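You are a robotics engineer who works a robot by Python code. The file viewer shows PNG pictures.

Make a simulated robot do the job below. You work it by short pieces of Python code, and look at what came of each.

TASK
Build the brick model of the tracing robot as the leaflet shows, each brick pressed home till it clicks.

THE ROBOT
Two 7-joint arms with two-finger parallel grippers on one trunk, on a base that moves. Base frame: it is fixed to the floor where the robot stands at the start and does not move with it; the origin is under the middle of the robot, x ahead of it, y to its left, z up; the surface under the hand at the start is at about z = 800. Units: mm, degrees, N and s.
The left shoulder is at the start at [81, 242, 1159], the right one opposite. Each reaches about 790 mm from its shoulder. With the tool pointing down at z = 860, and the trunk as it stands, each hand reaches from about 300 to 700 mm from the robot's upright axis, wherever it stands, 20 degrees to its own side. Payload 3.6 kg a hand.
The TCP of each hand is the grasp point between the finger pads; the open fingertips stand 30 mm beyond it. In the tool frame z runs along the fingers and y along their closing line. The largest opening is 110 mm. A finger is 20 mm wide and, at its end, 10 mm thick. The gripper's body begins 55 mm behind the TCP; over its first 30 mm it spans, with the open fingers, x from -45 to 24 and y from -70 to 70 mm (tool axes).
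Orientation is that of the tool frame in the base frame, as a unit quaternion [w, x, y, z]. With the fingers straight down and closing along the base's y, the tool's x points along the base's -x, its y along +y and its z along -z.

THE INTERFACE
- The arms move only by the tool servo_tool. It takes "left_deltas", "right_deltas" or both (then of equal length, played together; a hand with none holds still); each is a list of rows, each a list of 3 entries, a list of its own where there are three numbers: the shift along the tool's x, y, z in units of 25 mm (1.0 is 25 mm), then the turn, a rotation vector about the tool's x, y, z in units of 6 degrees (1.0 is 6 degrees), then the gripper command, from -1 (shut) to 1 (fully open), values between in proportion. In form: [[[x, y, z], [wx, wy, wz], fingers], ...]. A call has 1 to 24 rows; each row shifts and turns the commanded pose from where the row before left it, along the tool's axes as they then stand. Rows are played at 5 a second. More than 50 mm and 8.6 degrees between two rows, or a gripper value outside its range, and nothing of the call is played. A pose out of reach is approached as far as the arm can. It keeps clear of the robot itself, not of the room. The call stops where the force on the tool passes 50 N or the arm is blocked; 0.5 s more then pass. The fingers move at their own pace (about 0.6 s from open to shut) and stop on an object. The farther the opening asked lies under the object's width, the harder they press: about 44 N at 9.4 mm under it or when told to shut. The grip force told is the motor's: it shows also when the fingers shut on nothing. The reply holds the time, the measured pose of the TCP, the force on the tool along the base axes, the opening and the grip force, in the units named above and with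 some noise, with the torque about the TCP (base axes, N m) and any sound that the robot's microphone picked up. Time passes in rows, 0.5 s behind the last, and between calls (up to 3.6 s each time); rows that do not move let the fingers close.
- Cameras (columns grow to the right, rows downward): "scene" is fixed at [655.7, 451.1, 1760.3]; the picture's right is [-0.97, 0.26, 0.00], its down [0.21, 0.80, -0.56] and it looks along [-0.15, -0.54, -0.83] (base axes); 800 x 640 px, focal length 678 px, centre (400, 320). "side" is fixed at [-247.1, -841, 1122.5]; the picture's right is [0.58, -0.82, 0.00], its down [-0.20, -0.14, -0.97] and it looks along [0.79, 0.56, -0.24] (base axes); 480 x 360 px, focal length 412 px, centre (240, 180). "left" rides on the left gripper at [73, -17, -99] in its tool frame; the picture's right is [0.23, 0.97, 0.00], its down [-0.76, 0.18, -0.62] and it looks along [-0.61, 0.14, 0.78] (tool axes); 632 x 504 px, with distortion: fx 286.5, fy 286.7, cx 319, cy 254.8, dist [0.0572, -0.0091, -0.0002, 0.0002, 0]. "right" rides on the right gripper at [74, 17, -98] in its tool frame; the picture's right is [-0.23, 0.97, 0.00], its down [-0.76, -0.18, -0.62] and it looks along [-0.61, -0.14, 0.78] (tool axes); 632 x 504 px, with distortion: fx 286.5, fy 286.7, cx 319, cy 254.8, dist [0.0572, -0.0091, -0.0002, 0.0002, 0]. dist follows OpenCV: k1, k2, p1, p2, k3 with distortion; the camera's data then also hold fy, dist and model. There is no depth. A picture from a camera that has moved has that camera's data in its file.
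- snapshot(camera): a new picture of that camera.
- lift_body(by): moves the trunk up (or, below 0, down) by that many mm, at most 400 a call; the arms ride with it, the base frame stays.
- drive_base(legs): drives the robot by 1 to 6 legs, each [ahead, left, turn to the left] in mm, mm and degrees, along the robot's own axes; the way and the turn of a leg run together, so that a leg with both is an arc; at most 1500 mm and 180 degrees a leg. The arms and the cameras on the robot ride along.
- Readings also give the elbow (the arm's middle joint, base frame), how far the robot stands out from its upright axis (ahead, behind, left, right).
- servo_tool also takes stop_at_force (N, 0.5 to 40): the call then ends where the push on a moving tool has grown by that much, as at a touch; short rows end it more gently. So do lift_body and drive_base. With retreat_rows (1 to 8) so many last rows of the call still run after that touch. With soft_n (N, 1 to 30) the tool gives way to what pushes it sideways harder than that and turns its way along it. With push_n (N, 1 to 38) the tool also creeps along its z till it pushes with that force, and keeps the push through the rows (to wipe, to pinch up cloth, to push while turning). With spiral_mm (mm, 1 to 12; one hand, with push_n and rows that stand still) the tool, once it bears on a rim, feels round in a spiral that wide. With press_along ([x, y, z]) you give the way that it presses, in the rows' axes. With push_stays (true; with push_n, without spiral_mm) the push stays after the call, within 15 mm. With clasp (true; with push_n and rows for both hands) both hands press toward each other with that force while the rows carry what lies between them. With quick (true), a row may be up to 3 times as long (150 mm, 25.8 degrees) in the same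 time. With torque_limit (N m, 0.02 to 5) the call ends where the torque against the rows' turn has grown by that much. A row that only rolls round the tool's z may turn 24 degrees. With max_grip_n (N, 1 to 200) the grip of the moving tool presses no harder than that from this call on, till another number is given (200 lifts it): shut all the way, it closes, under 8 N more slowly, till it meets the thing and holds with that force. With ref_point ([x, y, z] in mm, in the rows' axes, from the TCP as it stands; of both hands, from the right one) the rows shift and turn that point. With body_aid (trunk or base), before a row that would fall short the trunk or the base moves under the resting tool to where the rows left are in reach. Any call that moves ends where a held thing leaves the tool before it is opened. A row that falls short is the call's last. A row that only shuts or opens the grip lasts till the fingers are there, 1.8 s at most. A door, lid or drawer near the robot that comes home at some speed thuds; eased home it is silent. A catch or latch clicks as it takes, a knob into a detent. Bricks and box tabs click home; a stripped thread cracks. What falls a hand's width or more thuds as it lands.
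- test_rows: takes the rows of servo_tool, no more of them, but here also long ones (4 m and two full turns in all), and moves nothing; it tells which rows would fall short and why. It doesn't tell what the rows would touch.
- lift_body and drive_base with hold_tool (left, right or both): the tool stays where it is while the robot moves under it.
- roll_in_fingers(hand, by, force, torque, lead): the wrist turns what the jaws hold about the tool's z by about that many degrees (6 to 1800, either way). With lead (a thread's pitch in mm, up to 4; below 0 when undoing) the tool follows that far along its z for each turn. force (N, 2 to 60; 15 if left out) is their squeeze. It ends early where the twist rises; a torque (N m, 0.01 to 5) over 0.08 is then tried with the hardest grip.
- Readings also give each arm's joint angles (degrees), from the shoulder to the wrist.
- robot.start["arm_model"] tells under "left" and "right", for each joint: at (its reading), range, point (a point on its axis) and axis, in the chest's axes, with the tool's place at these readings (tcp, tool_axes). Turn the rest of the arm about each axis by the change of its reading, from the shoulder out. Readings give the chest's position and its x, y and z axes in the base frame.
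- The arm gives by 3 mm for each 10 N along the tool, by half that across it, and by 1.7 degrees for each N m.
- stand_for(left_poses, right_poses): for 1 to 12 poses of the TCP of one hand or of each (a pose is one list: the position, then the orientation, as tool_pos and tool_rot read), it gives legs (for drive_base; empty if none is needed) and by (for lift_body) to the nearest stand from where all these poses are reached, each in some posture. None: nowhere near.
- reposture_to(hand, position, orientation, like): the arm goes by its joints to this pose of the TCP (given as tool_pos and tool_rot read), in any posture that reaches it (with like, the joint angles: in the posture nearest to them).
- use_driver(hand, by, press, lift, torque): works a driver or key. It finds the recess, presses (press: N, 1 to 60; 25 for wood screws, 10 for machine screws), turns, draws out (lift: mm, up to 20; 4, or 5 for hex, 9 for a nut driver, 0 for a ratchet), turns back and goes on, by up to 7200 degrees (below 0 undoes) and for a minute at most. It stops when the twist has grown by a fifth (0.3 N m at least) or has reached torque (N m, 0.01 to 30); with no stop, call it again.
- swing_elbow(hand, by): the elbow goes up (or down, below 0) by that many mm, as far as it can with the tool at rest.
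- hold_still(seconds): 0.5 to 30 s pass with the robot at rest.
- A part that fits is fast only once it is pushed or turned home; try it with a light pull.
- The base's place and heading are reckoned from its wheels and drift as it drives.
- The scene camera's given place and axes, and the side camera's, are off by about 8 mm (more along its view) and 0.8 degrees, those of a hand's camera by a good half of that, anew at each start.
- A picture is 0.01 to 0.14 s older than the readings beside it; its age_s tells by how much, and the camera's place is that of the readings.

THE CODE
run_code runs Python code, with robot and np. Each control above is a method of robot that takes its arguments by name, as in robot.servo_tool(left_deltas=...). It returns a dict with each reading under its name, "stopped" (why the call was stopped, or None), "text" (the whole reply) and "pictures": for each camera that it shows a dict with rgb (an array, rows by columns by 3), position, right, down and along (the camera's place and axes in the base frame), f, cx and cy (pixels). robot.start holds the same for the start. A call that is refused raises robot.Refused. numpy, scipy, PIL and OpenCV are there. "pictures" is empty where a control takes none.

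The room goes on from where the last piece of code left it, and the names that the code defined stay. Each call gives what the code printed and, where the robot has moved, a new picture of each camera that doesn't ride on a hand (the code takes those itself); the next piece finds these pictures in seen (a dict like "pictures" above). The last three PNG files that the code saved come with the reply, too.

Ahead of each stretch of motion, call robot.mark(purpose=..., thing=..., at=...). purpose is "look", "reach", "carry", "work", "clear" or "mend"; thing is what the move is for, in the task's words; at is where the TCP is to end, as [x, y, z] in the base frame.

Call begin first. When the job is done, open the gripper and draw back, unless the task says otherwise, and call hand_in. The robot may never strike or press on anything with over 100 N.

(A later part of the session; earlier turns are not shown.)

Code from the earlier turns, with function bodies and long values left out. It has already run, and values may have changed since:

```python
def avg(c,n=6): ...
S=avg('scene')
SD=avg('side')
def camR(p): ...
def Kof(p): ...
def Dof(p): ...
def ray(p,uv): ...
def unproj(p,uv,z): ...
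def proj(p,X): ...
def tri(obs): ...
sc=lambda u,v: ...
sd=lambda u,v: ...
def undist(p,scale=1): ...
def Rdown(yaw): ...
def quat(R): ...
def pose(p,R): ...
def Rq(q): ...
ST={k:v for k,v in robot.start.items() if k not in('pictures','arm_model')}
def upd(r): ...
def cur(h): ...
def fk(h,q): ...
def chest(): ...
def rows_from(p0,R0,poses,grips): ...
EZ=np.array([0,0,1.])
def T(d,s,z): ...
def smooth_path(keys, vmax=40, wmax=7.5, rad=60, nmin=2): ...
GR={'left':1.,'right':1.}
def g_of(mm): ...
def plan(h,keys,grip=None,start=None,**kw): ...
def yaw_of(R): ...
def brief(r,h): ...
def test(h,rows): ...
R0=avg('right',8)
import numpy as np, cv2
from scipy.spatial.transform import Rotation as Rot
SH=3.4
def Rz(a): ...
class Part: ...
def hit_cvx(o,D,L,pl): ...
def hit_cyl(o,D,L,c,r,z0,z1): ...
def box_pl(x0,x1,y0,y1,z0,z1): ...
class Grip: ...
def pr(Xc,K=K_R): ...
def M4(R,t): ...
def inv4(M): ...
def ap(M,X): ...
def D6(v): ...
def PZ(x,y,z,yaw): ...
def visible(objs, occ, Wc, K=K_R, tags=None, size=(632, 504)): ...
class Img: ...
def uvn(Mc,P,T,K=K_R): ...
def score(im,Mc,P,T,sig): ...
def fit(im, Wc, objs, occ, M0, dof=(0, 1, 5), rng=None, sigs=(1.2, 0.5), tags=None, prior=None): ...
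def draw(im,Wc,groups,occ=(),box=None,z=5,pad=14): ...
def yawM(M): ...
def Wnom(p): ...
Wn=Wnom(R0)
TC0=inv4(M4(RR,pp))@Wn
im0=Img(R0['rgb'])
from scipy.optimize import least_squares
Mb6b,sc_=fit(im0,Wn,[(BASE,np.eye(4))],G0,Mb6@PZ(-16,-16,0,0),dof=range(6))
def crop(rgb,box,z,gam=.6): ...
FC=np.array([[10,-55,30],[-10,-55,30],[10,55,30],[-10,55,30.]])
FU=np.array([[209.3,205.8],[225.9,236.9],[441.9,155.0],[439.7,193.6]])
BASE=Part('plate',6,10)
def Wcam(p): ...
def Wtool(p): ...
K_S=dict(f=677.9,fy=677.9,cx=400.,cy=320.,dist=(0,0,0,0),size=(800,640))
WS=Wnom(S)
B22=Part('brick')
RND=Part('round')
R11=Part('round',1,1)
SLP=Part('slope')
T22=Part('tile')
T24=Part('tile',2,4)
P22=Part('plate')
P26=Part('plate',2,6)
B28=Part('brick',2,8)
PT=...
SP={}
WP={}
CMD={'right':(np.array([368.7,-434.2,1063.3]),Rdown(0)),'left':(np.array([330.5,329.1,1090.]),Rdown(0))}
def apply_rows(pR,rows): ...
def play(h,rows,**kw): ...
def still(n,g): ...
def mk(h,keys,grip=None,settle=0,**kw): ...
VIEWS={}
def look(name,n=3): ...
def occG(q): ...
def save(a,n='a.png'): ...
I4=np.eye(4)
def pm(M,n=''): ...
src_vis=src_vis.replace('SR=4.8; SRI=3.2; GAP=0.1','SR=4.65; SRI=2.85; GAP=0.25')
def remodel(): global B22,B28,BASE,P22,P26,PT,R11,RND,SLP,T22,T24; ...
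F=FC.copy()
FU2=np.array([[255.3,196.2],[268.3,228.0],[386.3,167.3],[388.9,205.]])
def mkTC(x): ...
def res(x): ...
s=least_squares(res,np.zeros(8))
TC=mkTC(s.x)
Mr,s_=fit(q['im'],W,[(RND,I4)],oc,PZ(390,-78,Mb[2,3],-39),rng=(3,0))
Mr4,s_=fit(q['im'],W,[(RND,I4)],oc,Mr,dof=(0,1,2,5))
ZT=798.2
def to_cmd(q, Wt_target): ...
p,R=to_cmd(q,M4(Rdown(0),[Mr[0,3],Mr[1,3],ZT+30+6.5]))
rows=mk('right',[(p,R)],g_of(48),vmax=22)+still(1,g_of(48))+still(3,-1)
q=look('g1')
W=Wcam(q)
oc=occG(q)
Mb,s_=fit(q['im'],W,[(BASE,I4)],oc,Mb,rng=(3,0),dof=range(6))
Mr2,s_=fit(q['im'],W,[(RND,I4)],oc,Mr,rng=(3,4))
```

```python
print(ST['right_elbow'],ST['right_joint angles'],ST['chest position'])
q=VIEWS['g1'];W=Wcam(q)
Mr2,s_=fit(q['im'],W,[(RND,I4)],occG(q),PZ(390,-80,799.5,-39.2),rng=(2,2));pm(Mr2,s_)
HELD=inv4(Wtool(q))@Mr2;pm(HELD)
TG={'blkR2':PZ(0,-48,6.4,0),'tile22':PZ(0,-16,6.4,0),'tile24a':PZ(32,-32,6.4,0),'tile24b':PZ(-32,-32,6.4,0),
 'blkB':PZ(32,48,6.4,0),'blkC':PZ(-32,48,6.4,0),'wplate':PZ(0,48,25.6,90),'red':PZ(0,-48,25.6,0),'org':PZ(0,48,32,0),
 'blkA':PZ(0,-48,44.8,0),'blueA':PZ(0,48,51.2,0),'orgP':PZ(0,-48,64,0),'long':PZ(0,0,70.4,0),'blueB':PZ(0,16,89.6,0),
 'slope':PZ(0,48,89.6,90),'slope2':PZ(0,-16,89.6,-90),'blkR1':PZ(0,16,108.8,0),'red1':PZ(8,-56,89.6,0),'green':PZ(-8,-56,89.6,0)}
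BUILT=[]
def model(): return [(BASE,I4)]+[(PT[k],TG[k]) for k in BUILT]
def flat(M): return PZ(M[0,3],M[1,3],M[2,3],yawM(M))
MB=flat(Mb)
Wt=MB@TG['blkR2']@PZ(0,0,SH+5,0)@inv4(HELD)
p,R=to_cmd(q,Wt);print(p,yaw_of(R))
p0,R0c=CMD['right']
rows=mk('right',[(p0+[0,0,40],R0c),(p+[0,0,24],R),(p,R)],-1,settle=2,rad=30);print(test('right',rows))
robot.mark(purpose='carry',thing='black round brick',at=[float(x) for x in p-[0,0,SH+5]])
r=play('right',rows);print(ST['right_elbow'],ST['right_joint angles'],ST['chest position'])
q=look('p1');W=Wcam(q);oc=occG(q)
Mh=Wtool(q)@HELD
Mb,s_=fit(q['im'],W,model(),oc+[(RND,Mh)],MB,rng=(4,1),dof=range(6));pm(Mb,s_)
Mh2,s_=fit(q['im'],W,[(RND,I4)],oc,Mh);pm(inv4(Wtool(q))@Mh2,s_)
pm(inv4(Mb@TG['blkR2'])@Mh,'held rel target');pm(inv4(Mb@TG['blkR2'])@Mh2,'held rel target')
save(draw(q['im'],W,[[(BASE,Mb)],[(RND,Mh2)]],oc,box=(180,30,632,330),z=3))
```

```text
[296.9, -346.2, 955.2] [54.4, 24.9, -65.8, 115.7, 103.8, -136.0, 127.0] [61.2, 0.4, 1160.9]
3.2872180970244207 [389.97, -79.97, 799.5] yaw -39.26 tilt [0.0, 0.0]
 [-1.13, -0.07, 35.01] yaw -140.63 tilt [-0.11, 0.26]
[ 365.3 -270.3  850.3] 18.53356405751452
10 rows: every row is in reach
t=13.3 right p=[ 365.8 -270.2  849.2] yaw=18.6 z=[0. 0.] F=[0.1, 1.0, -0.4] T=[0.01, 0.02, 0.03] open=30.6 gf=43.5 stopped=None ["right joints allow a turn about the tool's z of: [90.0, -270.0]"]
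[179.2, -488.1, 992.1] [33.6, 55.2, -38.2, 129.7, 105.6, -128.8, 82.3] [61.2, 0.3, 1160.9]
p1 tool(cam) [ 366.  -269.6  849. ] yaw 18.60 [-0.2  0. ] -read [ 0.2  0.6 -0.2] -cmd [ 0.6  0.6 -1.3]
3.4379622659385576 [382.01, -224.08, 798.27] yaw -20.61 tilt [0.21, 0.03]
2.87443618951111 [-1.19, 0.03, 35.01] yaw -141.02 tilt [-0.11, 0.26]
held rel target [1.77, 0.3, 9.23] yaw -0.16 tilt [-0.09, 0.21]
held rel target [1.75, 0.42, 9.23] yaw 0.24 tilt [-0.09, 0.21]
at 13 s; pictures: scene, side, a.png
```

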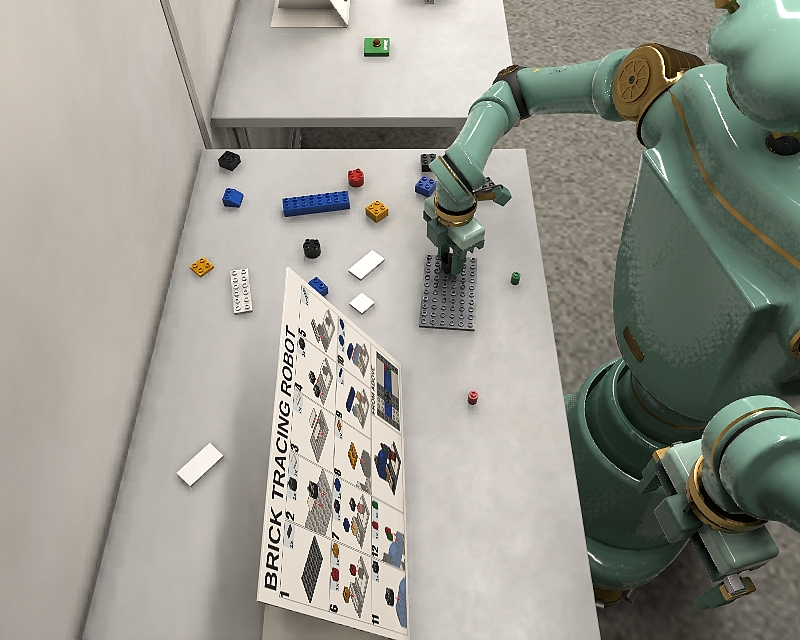

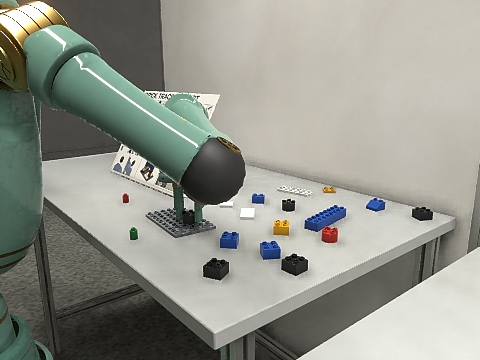

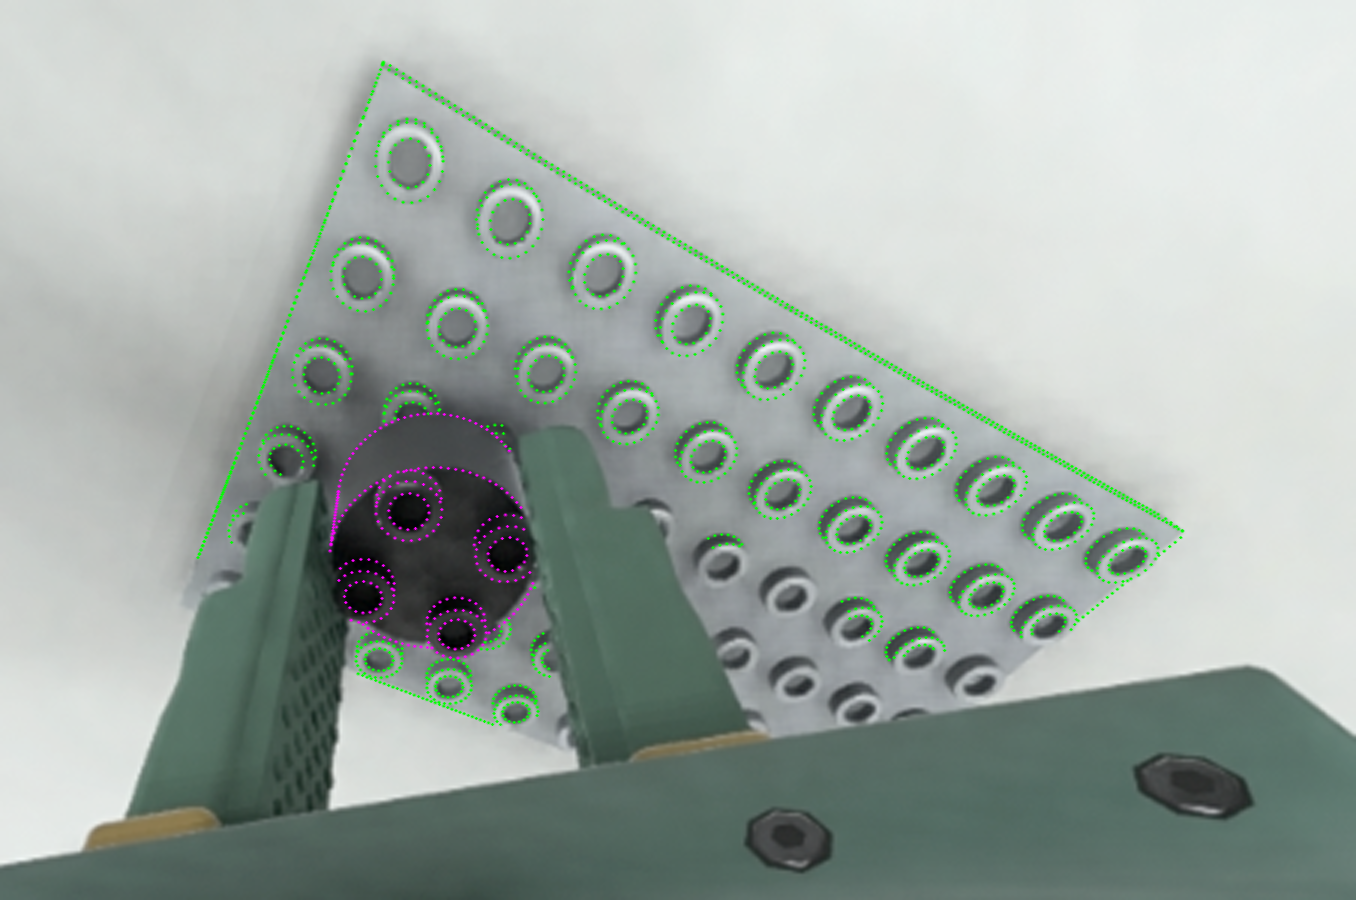

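```python
Wt=flat(Mb)@TG['blkR2']@PZ(0,0,SH+1.2,0)@inv4(HELD)
p,R=to_cmd(q,Wt);print(p-CMD['right'][0])
r=play('right',mk('right',[(p,R)],-1,settle=1))
q=look('p1b');W=Wcam(q);oc=occG(q)
Mh=Wtool(q)@HELD
Mb,s_=fit(q['im'],W,model(),oc+[(RND,Mh)],Mb,dof=range(6));pm(Mb,s_)
pm(inv4(Mb@TG['blkR2'])@Mh,'held rel target')
```

```text
[-1.9  0.2 -4.7]
t=14.0 right p=[ 361.7 -269.9  846.1] yaw=18.6 z=[0.1 0.4] F=[0.0, 0.1, 0.0] T=[0.01, 0.01, 0.0] open=30.6 gf=44.2 stopped=None ["right joints allow a turn about the tool's z of: [90.0, -260.0]"]
p1b tool(cam) [ 362.4 -268.2  846.3] yaw 18.65 [0.  0.4] -read [0.7 1.7 0.2] -cmd [-1.   1.9  0.8]
3.4542616705092875 [381.38, -222.77, 799.65] yaw -20.53 tilt [0.04, 0.07]
held rel target [-1.02, -0.26, 5.21] yaw -0.19 tilt [0.03, -0.23]
at 14 s; pictures: scene, side
```

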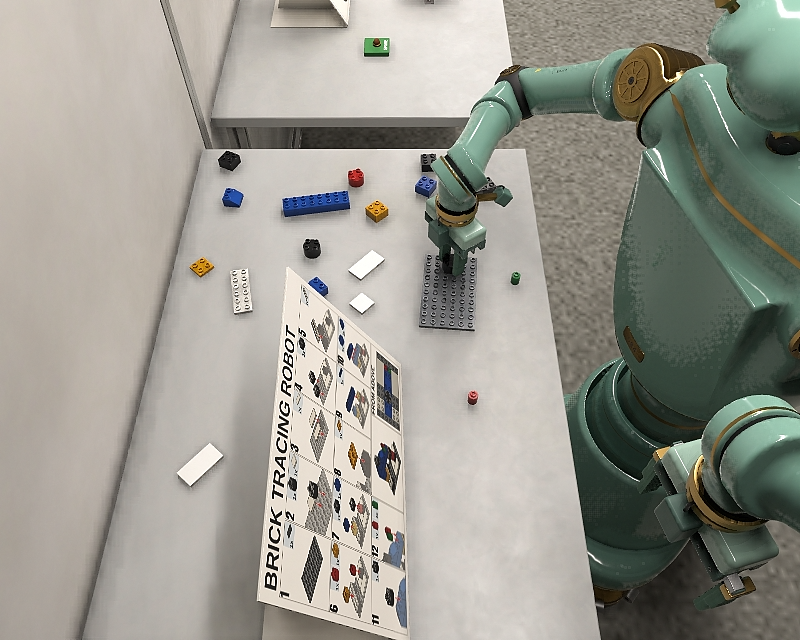

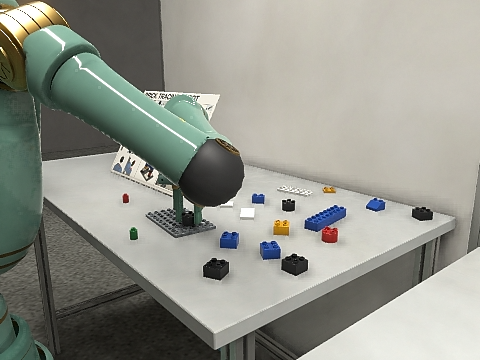

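```python
Wt=flat(Mb)@TG['blkR2']@PZ(-.2,0,SH-0.5,0)@inv4(HELD)
p,R=to_cmd(q,Wt);R=CMD['right'][1];print(p-CMD['right'][0])
robot.mark(purpose='work',thing='black round brick',at=[float(x) for x in p-[0,0,3]])
r=play('right',mk('right',[(p,R)],-1))
def rel(name,key,dof=range(6)):
    global Mb,q
    q=look(name);W=Wcam(q);oc=occG(q);Mh=Wtool(q)@HELD
    Mb,s_=fit(q['im'],W,model(),oc+[(PT[key],Mh)],Mb,dof=dof);pm(Mb,'base %.2f'%s_)
    E=inv4(Mb@TG[key])@Mh;pm(E,'held rel target');return E
E=rel('p1c','blkR2')
if np.hypot(*E[:2,3])<1.2:
    r=play('right',still(6,-1),push_n=25)
    print(r['text'])
    E=rel('p1d','blkR2')
```

```text
[ 0.9  0.  -2.4]
t=14.7 right p=[ 363.4 -270.9  844.1] yaw=18.6 z=[0.1 0.4] F=[-0.8, -0.3, 3.5] T=[-0.03, 0.02, -0.02] open=30.6 gf=43.9 stopped=None ["right joints allow a turn about the tool's z of: [90.0, -260.0]"]
p1c tool(cam) [ 364.4 -269.1  844.9] yaw 18.69 [-0.   0.5] -read [1.  1.8 0.8] -cmd [0.2 1.  1.7]
base 3.46 [382.75, -223.59, 799.4] yaw -20.68 tilt [0.13, 0.03]
held rel target [-0.36, -0.1, 3.98] yaw 0.00 tilt [0.03, -0.27]
t=16.3 right p=[ 363.9 -270.3  840.5] yaw=18.6 z=[0.3 0.4] F=[-3.4, -1.7, 21.9] T=[-0.07, 0.2, -0.03] open=30.6 gf=43.7 stopped=None ["right joints allow a turn about the tool's z of: [90.0, -260.0]", 'heard: click']
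clock: 16.3
left_tool_pos: [329.8, 327.7, 1091.0]
left_tool_rot: [-0.003, 0.0, 1.0, 0.0]
left_contact_force: [-0.2, -0.5, -1.0]
left_mean force: [-0.09, -0.28, 0.07]
left_wrist_torque: [0.0, -0.02, -0.02]
left_opening: 110.2
left_gripper_force: 0.1
left_joint angles: [152.7, 78.2, -119.1, 133.4, -110.2, 124.4, -168.9]
left_elbow: [145.5, 543.0, 1220.6]
right_tool_pos: [363.9, -270.3, 840.5]
right_tool_rot: [0.003, -0.162, 0.987, 0.003]
right_contact_force: [-3.4, -1.7, 21.9]
right_mean force: [-2.07, -1.63, 19.69]
right_wrist_torque: [-0.07, 0.2, -0.03]
right_opening: 30.6
right_gripper_force: 43.7
right_joint angles: [31.5, 54.8, -37.5, 129.1, 102.7, -126.9, 79.9]
right_elbow: [171.9, -487.6, 984.1]
right joints allow a turn about the tool's z of: [90.0, -260.0]
trunk travel left (down, up): [-275.0, 488.0]
robot x, y, heading: [1.1, -0.7, 0.2]
stands out: [417.0, 279.0, 612.0, 562.0]
chest position: [59.8, 0.4, 1162.1]
chest axes: [[0.9854, -0.0001, -0.1701], [0.0, 1.0, -0.0007], [0.1701, 0.0007, 0.9854]]
heard: click
p1d tool(cam) [ 364.1 -268.5  838.6] yaw 18.69 [0.2 0.3] -read [ 0.2  1.8 -1.9] -cmd [ 0.2  1.8 -1.9]
base 3.51 [382.57, -223.15, 796.44] yaw -20.71 tilt [0.07, 0.05]
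held rel target [-0.32, -0.09, 0.73] yaw 0.03 tilt [-0.19, -0.16]
at 16 s; pictures: scene, side
```

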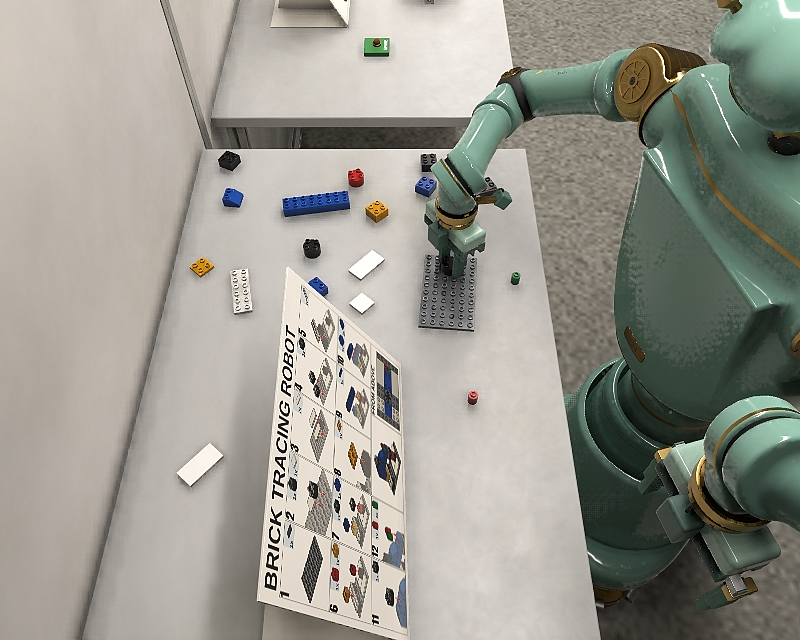

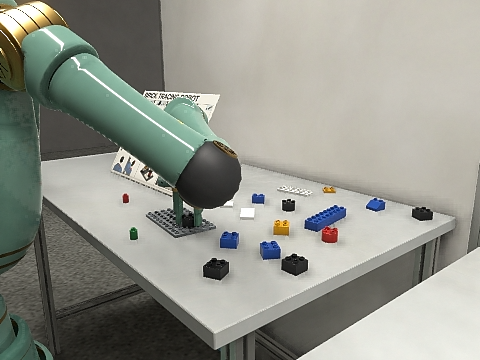

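```python
r=upd(robot.hold_still(seconds=0.5));brief(r,'right');print(ST.get('right_mean force'))
E=rel('p1e','blkR2')
W=Wcam(q);Mh,s_=fit(q['im'],W,[(RND,I4)],occG(q),Mb@TG['blkR2']);pm(inv4(Mb@TG['blkR2'])@Mh,s_);pm(inv4(Wtool(q))@Mh)
```

```text
t=16.8 right p=[ 363.9 -270.3  840.5] yaw=18.8 z=[0.3 0.4] F=[-2.8, -1.9, 22.2] T=[-0.01, 0.24, -0.02] open=30.6 gf=43.9 stopped=None []
[-3.06, -1.8, 22.63]
p1e tool(cam) [ 364.1 -268.5  838.7] yaw 18.69 [0.2 0.3] -read [ 0.2  1.8 -1.8] -cmd [ 0.2  1.8 -1.8]
base 3.49 [382.6, -223.17, 796.45] yaw -20.71 tilt [0.06, 0.04]
held rel target [-0.33, -0.09, 0.74] yaw 0.02 tilt [-0.2, -0.15]
3.085740836040196 [-0.02, 0.14, 0.0] yaw 0.46 tilt [0.0, 0.0]
 [-1.51, -0.09, 35.76] yaw -141.07 tilt [-0.35, 0.25]
at 17 s; pictures: scene, side
```

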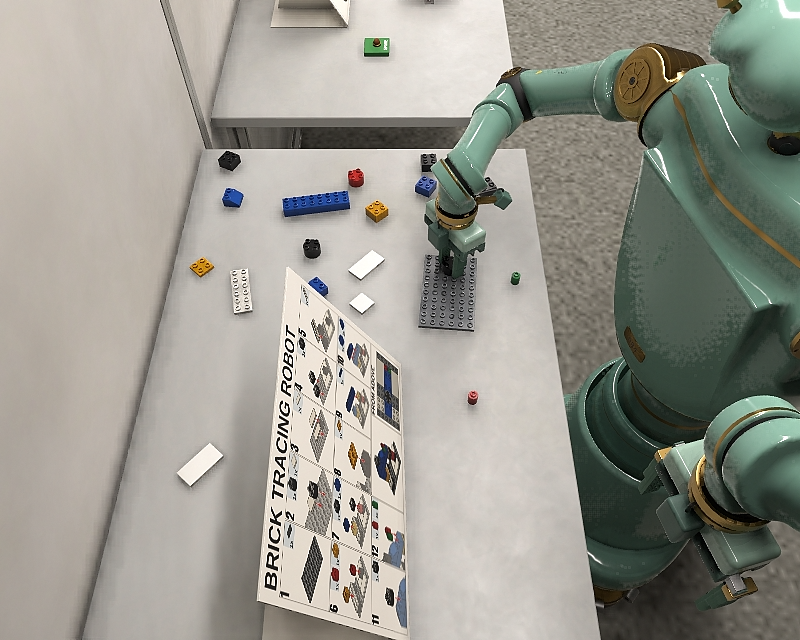

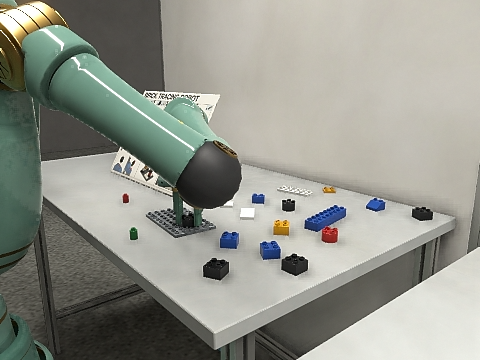

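```python
ZT=798.7
def Wtool(q):
    Rc=(Wnom(q)@inv4(TC0))[:3,:3]
    if 'read' not in q: return Wnom(q)@inv4(TC0)
    return M4(Rot.from_matrix([Rc,q['read'][:3,:3]]).mean().as_matrix(),q['read'][:3,3])
def Wcam(q): return Wtool(q)@TC
def sync(gain=.5):
    p,R=cur('right');pc,Rc=CMD['right']
    CMD['right']=(pc+gain*(p-pc),Rot.from_rotvec(gain*Rot.from_matrix(R@Rc.T).as_rotvec()).as_matrix()@Rc)
def look(name,n=3):
    q=avg('right',n);q['im']=Img(q['rgb']);q['read']=M4(cur('right')[1],cur('right')[0]);q['open']=ST['right_opening'];q['cmd']=M4(CMD['right'][1],CMD['right'][0]);q['q']=ST['right_joint angles']
    for v in VIEWS.values(): v['im'].c.clear()
    VIEWS[name]=q;Wt=Wtool(q)
    print(name,'tool',Wt[:3,3],'yaw %.2f'%yaw_of(Wt),np.round(Wt[:2,2]*57.3,2),'read-cmd',Wt[:3,3]-q['cmd'][:3,3],'elbow',ST['right_elbow'])
    return q
def release_rows(open_mm,F=None):
    # take the push off, then open; returns rows and the commanded pose after them
    F=ST['right_contact_force'][2] if F is None else F
    p,R=cur('right');up=max(0,F)*.3
    CMD['right']=(p-EZ*up,R)
    rows=[[[float(x) for x in R.T@(EZ*up)/25],[0.,0.,0.],GR['right']]]+still(1,GR['right'])+still(1,g_of(open_mm))
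    return rows,(p,R)
def ramp(g0,g1,z_clear):
    def f(ps):
        out=[];go=False
        for p,R in ps:
            go=go or p[2]>z_clear;out.append(g1 if go else g0)
        return out
    return f
BUILT.append('blkR2');MB=PZ(382,-225,ZT,-20.65)
rr,st=release_rows(44)
tgt=np.r_[WP['tile22'][:2,3],832+32];Rt=Rdown(32)
rows=rr+plan('right',[(st[0]+[0,0,50],st[1]),(tgt+[0,0,25],Rt),(tgt,Rt)],ramp(g_of(44),g_of(52),865),start=st,rad=35)
rows+=still(1,rows[-1][2]);print(test('right',rows))
robot.mark(purpose='clear',thing='black round brick',at=[float(x) for x in st[0]+[0,0,50]])
r=play('right',rows[:3])
robot.mark(purpose='reach',thing='white 2x2 tile',at=[float(tgt[0]),float(tgt[1]),832.])
r=play('right',rows[3:])
def find(name,key,rng=(6,6),M0=None,z=4):
    global q
    q=look(name);W=Wcam(q);oc=occG(q);M0=(WP[key] if M0 is None else M0).copy();M0[2,3]=ZT
    M,s_=fit(q['im'],W,[(PT[key],I4)],oc,M0,rng=rng,dof=(0,1,5) if rng[1] else (0,1));pm(M,key+' %.2f'%s_)
    M4_,s_=fit(q['im'],W,[(PT[key],I4)],oc,M,dof=(0,1,2,5),sigs=(.5,));pm(M4_,'  free z %.2f'%s_)
    WP[key]=M;save(draw(q['im'],W,[[(PT[key],M)]],oc,z=z,pad=70));return M
M=find('h2','tile22')
```

```text
12 rows: every row is in reach
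t=17.7 right p=[ 363.5 -270.5  841.3] yaw=18.8 z=[0.2 0.2] F=[-0.8, 0.2, 3.5] T=[-0.09, 0.01, -0.03] open=44.5 gf=0.1 stopped=None ["right joints allow a turn about the tool's z of: [90.0, -260.0]"]
t=20.0 right p=[ 537.4 -242.3  864.5] yaw=32.0 z=[-0.1  0.1] F=[0.0, 0.4, -0.6] T=[-0.03, -0.01, 0.0] open=51.6 gf=0.0 stopped=None ["right joints allow a turn about the tool's z of: [120.0, -230.0]"]
h2 tool [ 537.4 -242.3  864.5] yaw 32.11 [-0.1  0.1] read-cmd [ 0.1 -2.2  0.5] elbow [299.4, -388.6, 986.5]
tile22 3.86 [535.47, -239.89, 798.7] yaw 31.74 tilt [0.0, 0.0]
  free z 3.86 [535.4, -239.93, 798.88] yaw 31.84 tilt [0.0, 0.0]
at 20 s; pictures: scene, side, a.png
```

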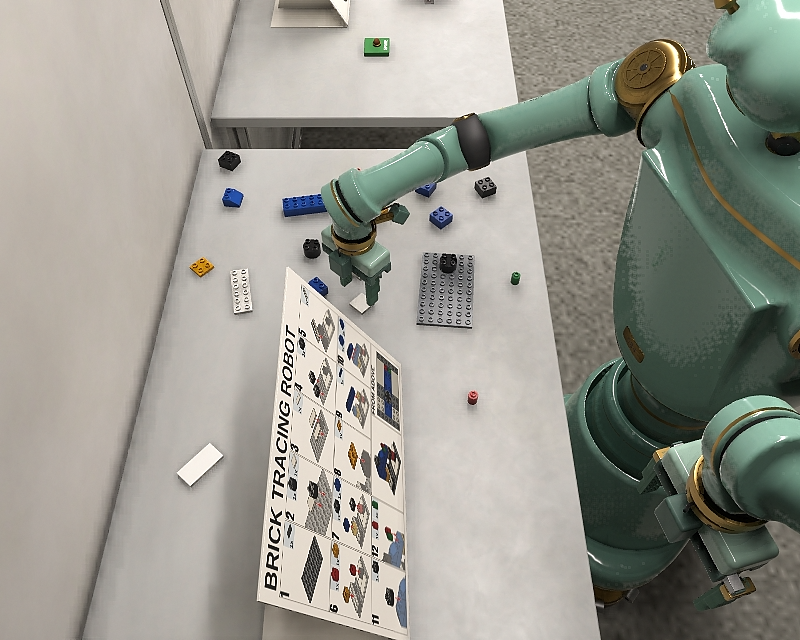

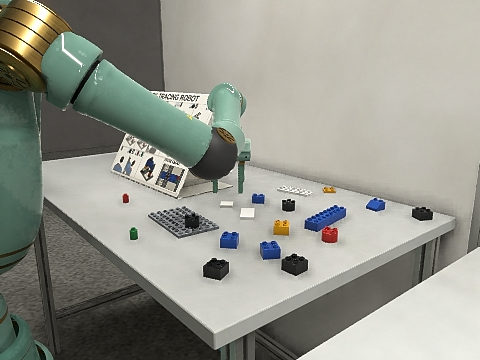

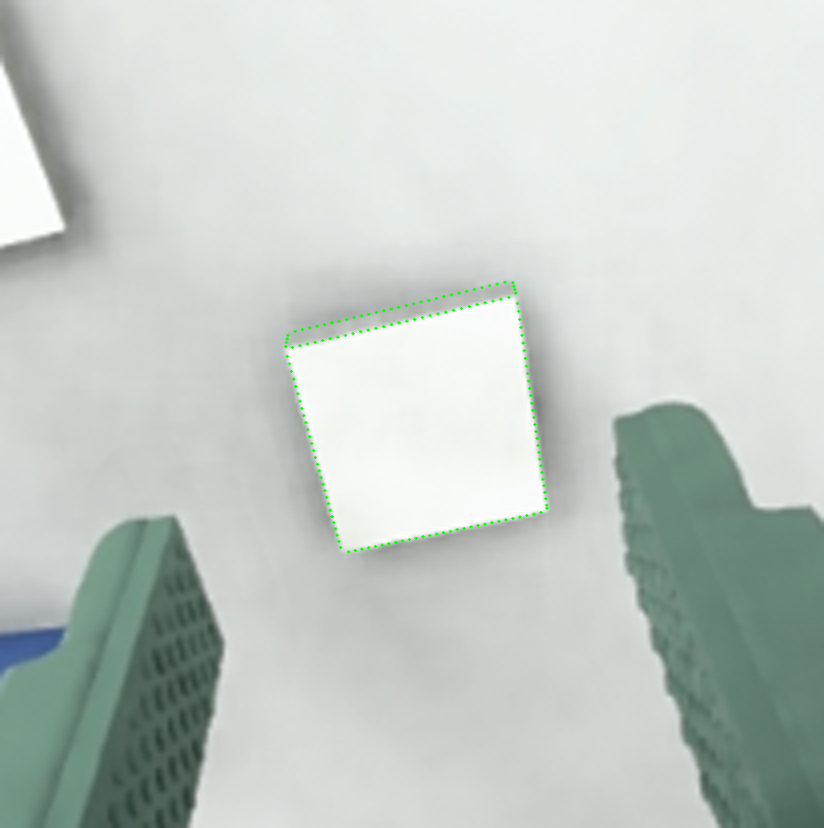

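```python
S1=avg('scene',3);imS1=Img(S1['rgb'],K_S)
M,s_=fit(imS1,WS,model(),[],SP['base'],rng=(5,1),sigs=(.6,));pm(M,s_);pm(SP['base'])
# stud height and plate edge from the close views
for n in('g1','p1','p1d'):
    v=VIEWS[n];W=Wcam(v);oc=occG(v)
    Mh=Wtool(v)@HELD
    M,s_=fit(v['im'],W,[(BASE,I4)],oc+[(RND,Mh)],PZ(382,-225,798.7,-20.65),rng=(2,0),dof=range(6),tags=[3,4]);pm(M,n)
    P,Tt,g=visible([(BASE,M)],oc+[(RND,Mh)],W)
    for tag,nm in((5,'stud foot'),(0,'top edge'),(1,'bottom edge')):
        k=g==tag;dz=np.arange(-2,2.01,.1)
        sc_=[score(v['im'],inv4(W),P[k]+EZ*d,Tt[k],.3) for d in dz];print('   ',nm,k.sum(),round(dz[np.argmax(sc_)],2),round(max(sc_),2))
save(np.hstack([crop(VIEWS['p1d']['rgb'],(250,165,310,245),12,.8),crop(VIEWS['p1d']['rgb'],(340,155,400,235),12,.8)]),'b.png')
save(np.hstack([crop(S['rgb'],(420,80,460,140),14,.8),crop(SD['rgb'],(212,70,302,130),14,.8)[:, :1000]]),'c.png')
```

```text
4.040554632458373 [393.09, -216.13, 800.0] yaw -19.99 tilt [0.0, 0.0]
 [390.44, -209.7, 800.0] yaw -20.21 tilt [0.0, 0.0]
g1 [381.7, -225.64, 799.16] yaw -20.66 tilt [-0.03, 0.21]
    stud foot 456 -0.6 4.02
    top edge 161 -0.9 4.21
    bottom edge 128 -0.3 4.18
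p1 [381.96, -224.65, 798.69] yaw -20.59 tilt [-0.03, 0.04]
    stud foot 370 -0.6 4.05
    top edge 287 -0.4 2.78
    bottom edge 243 -1.9 2.88
p1d [382.48, -224.98, 798.61] yaw -20.73 tilt [-0.1, 0.06]
    stud foot 321 -0.6 4.13
    top edge 253 -0.4 3.02
    bottom edge 235 -0.9 3.06
at 20 s; pictures: b.png, c.png
```

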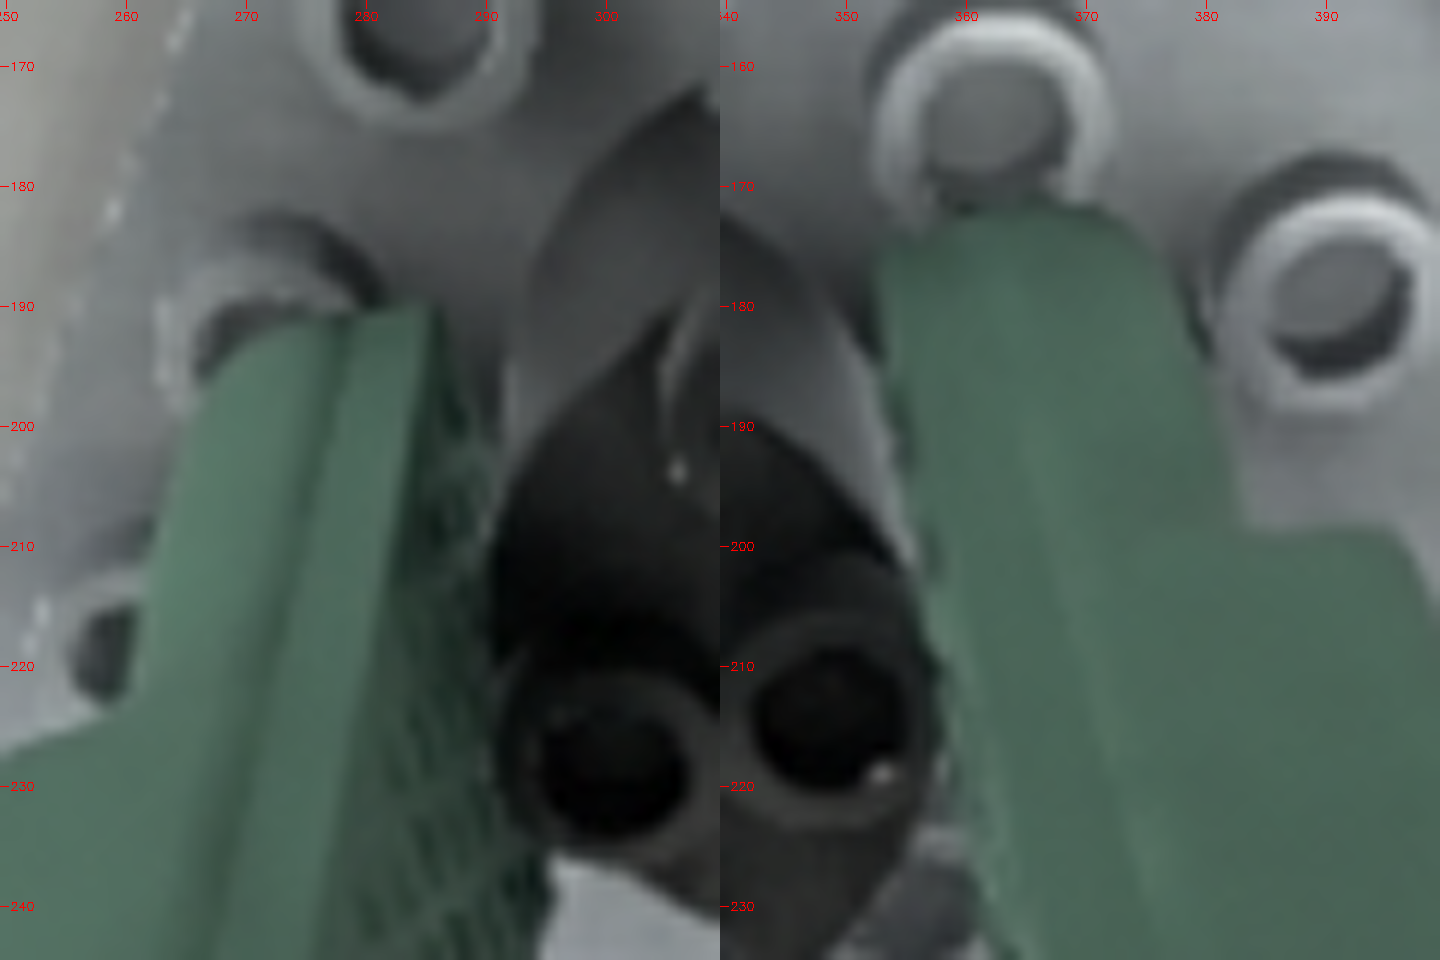

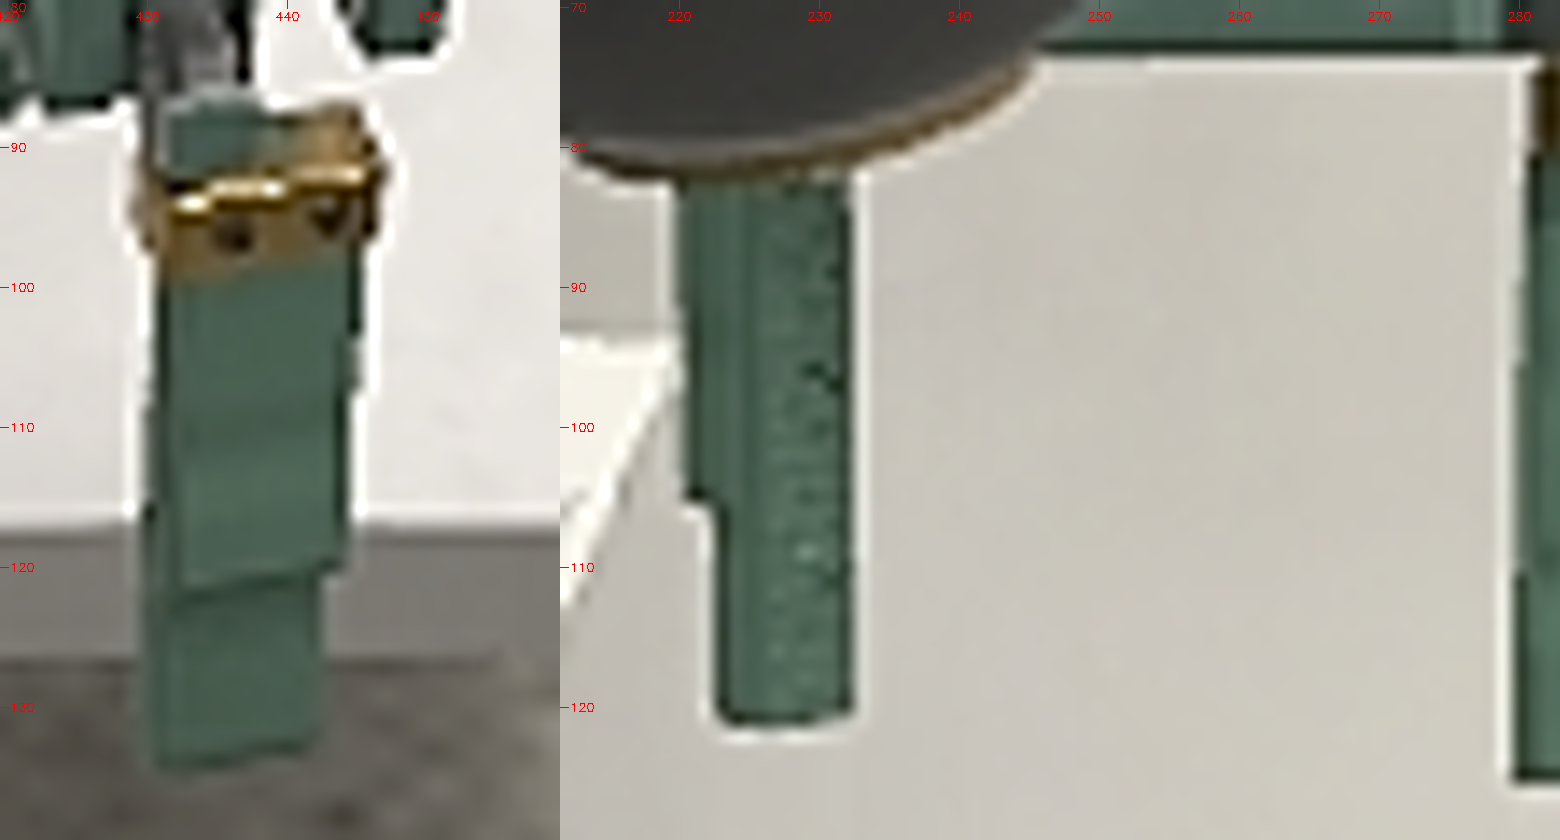

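```python
MB=PZ(382.2+2.65,-225-6.4,ZT,-20.45)
sync(.8)
M=WP['tile22'];Rg=Rdown(yawM(M))
pg=np.r_[M[:2,3],838.]
r=play('right',mk('right',[(pg,Rg)],g_of(46),vmax=20))
r=play('right',mk('right',[(pg-[0,0,9],Rg)],g_of(46),vmax=1.6),stop_at_force=2)
print(r['text'].split('\n')[-3:])
M=find('t2','tile22',rng=(3,2))
```

```text
t=20.9 right p=[ 536.1 -239.5  834.8] yaw=31.7 z=[ 0.4 -0. ] F=[-0.5, 0.2, 0.5] T=[0.01, 0.04, -0.01] open=45.7 gf=0.0 stopped=None ["right joints allow a turn about the tool's z of: [120.0, -220.0]"]
t=22.9 right p=[ 535.9 -239.9  829.7] yaw=31.7 z=[ 0.4 -0. ] F=[-0.1, -0.8, 1.4] T=[0.02, 0.02, 0.04] open=45.7 gf=0.0 stopped=stopped in row 7 (right hand): the force on the tool changed by as much as was asked; the commanded pose now lies on the row's line, as far along as the tool got ["right joints allow a turn about the tool's z of: [120.0, -220.0]", "stopped in row 7 (right hand): the force on the tool changed by as much as was asked; the commanded pose now lies on the row's line, as far along as the tool got"]
['chest position: [63.5, -0.2, 1160.6]', 'chest axes: [[0.9851, 0.0, -0.1718], [0.0, 1.0, 0.0], [0.1718, 0.0, 0.9851]]', "stopped in row 7 (right hand): the force on the tool changed by as much as was asked; the commanded pose now lies on the row's line, as far along as the tool got"]
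t2 tool [ 535.9 -239.9  829.7] yaw 31.73 [ 0.3 -0.1] read-cmd [0. 0. 0.] elbow [290.4, -376.9, 965.9]
tile22 4.16 [535.8, -241.43, 798.7] yaw 31.77 tilt [0.0, 0.0]
  free z 4.18 [536.03, -241.31, 798.22] yaw 31.76 tilt [0.0, 0.0]
at 23 s; pictures: scene, side, a.png
```

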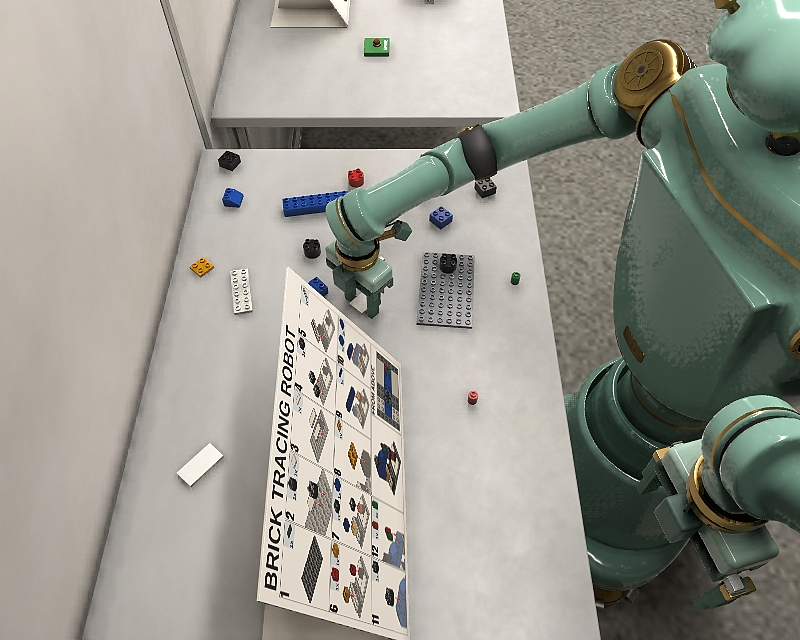

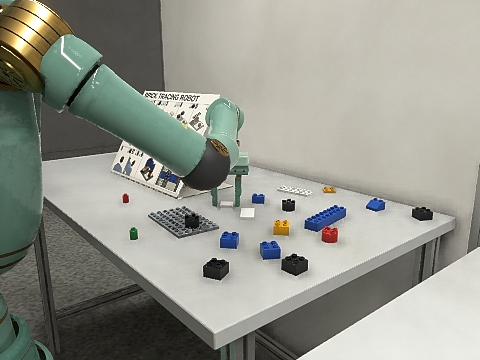

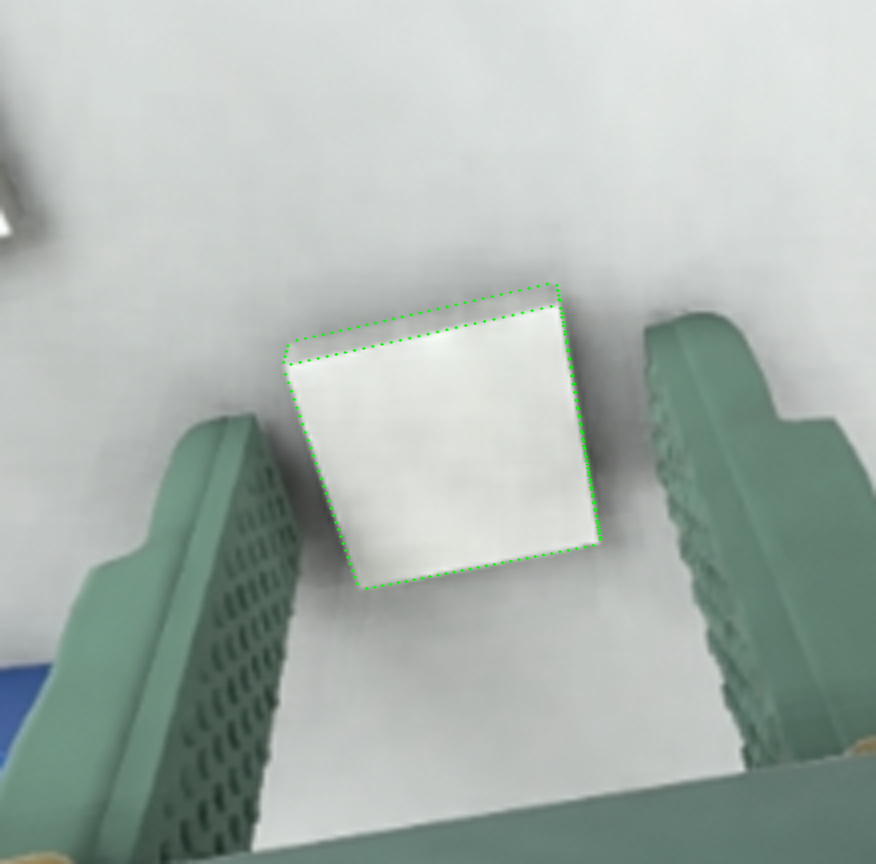

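```python
ZTOUCH=829.7
pg=np.r_[535.9,-241.0,ZTOUCH+3.6]
r=play('right',mk('right',[(pg,CMD['right'][1])],g_of(40),settle=1))
dz=pg[2]-cur('right')[0][2]
rows=[]
if abs(dz)>.6:
    rows=mk('right',[(CMD['right'][0]+EZ*dz*.8,CMD['right'][1])],g_of(40),nmin=1)
r=play('right',rows+still(1,-1))
M=find('g2','tile22',rng=(3,2))
```

```text
t=23.5 right p=[ 535.3 -240.3  832.5] yaw=31.7 z=[ 0.4 -0. ] F=[0.0, 0.3, 0.4] T=[-0.01, 0.01, 0.01] open=39.5 gf=0.1 stopped=None ["right joints allow a turn about the tool's z of: [120.0, -220.0]"]
t=24.2 right p=[ 535.7 -240.3  832.9] yaw=31.7 z=[ 0.3 -0. ] F=[-0.3, -0.1, -0.2] T=[0.0, -0.03, 0.04] open=30.6 gf=44.5 stopped=None ["right joints allow a turn about the tool's z of: [120.0, -220.0]"]
g2 tool [ 535.7 -240.3  832.9] yaw 31.66 [ 0.2 -0.1] read-cmd [-0.2  0.7 -1. ] elbow [287.8, -383.5, 968.6]
tile22 3.13 [536.07, -240.08, 798.7] yaw 31.93 tilt [0.0, 0.0]
  free z 3.17 [536.44, -239.96, 797.92] yaw 31.87 tilt [0.0, 0.0]
at 24 s; pictures: scene, side, a.png
```

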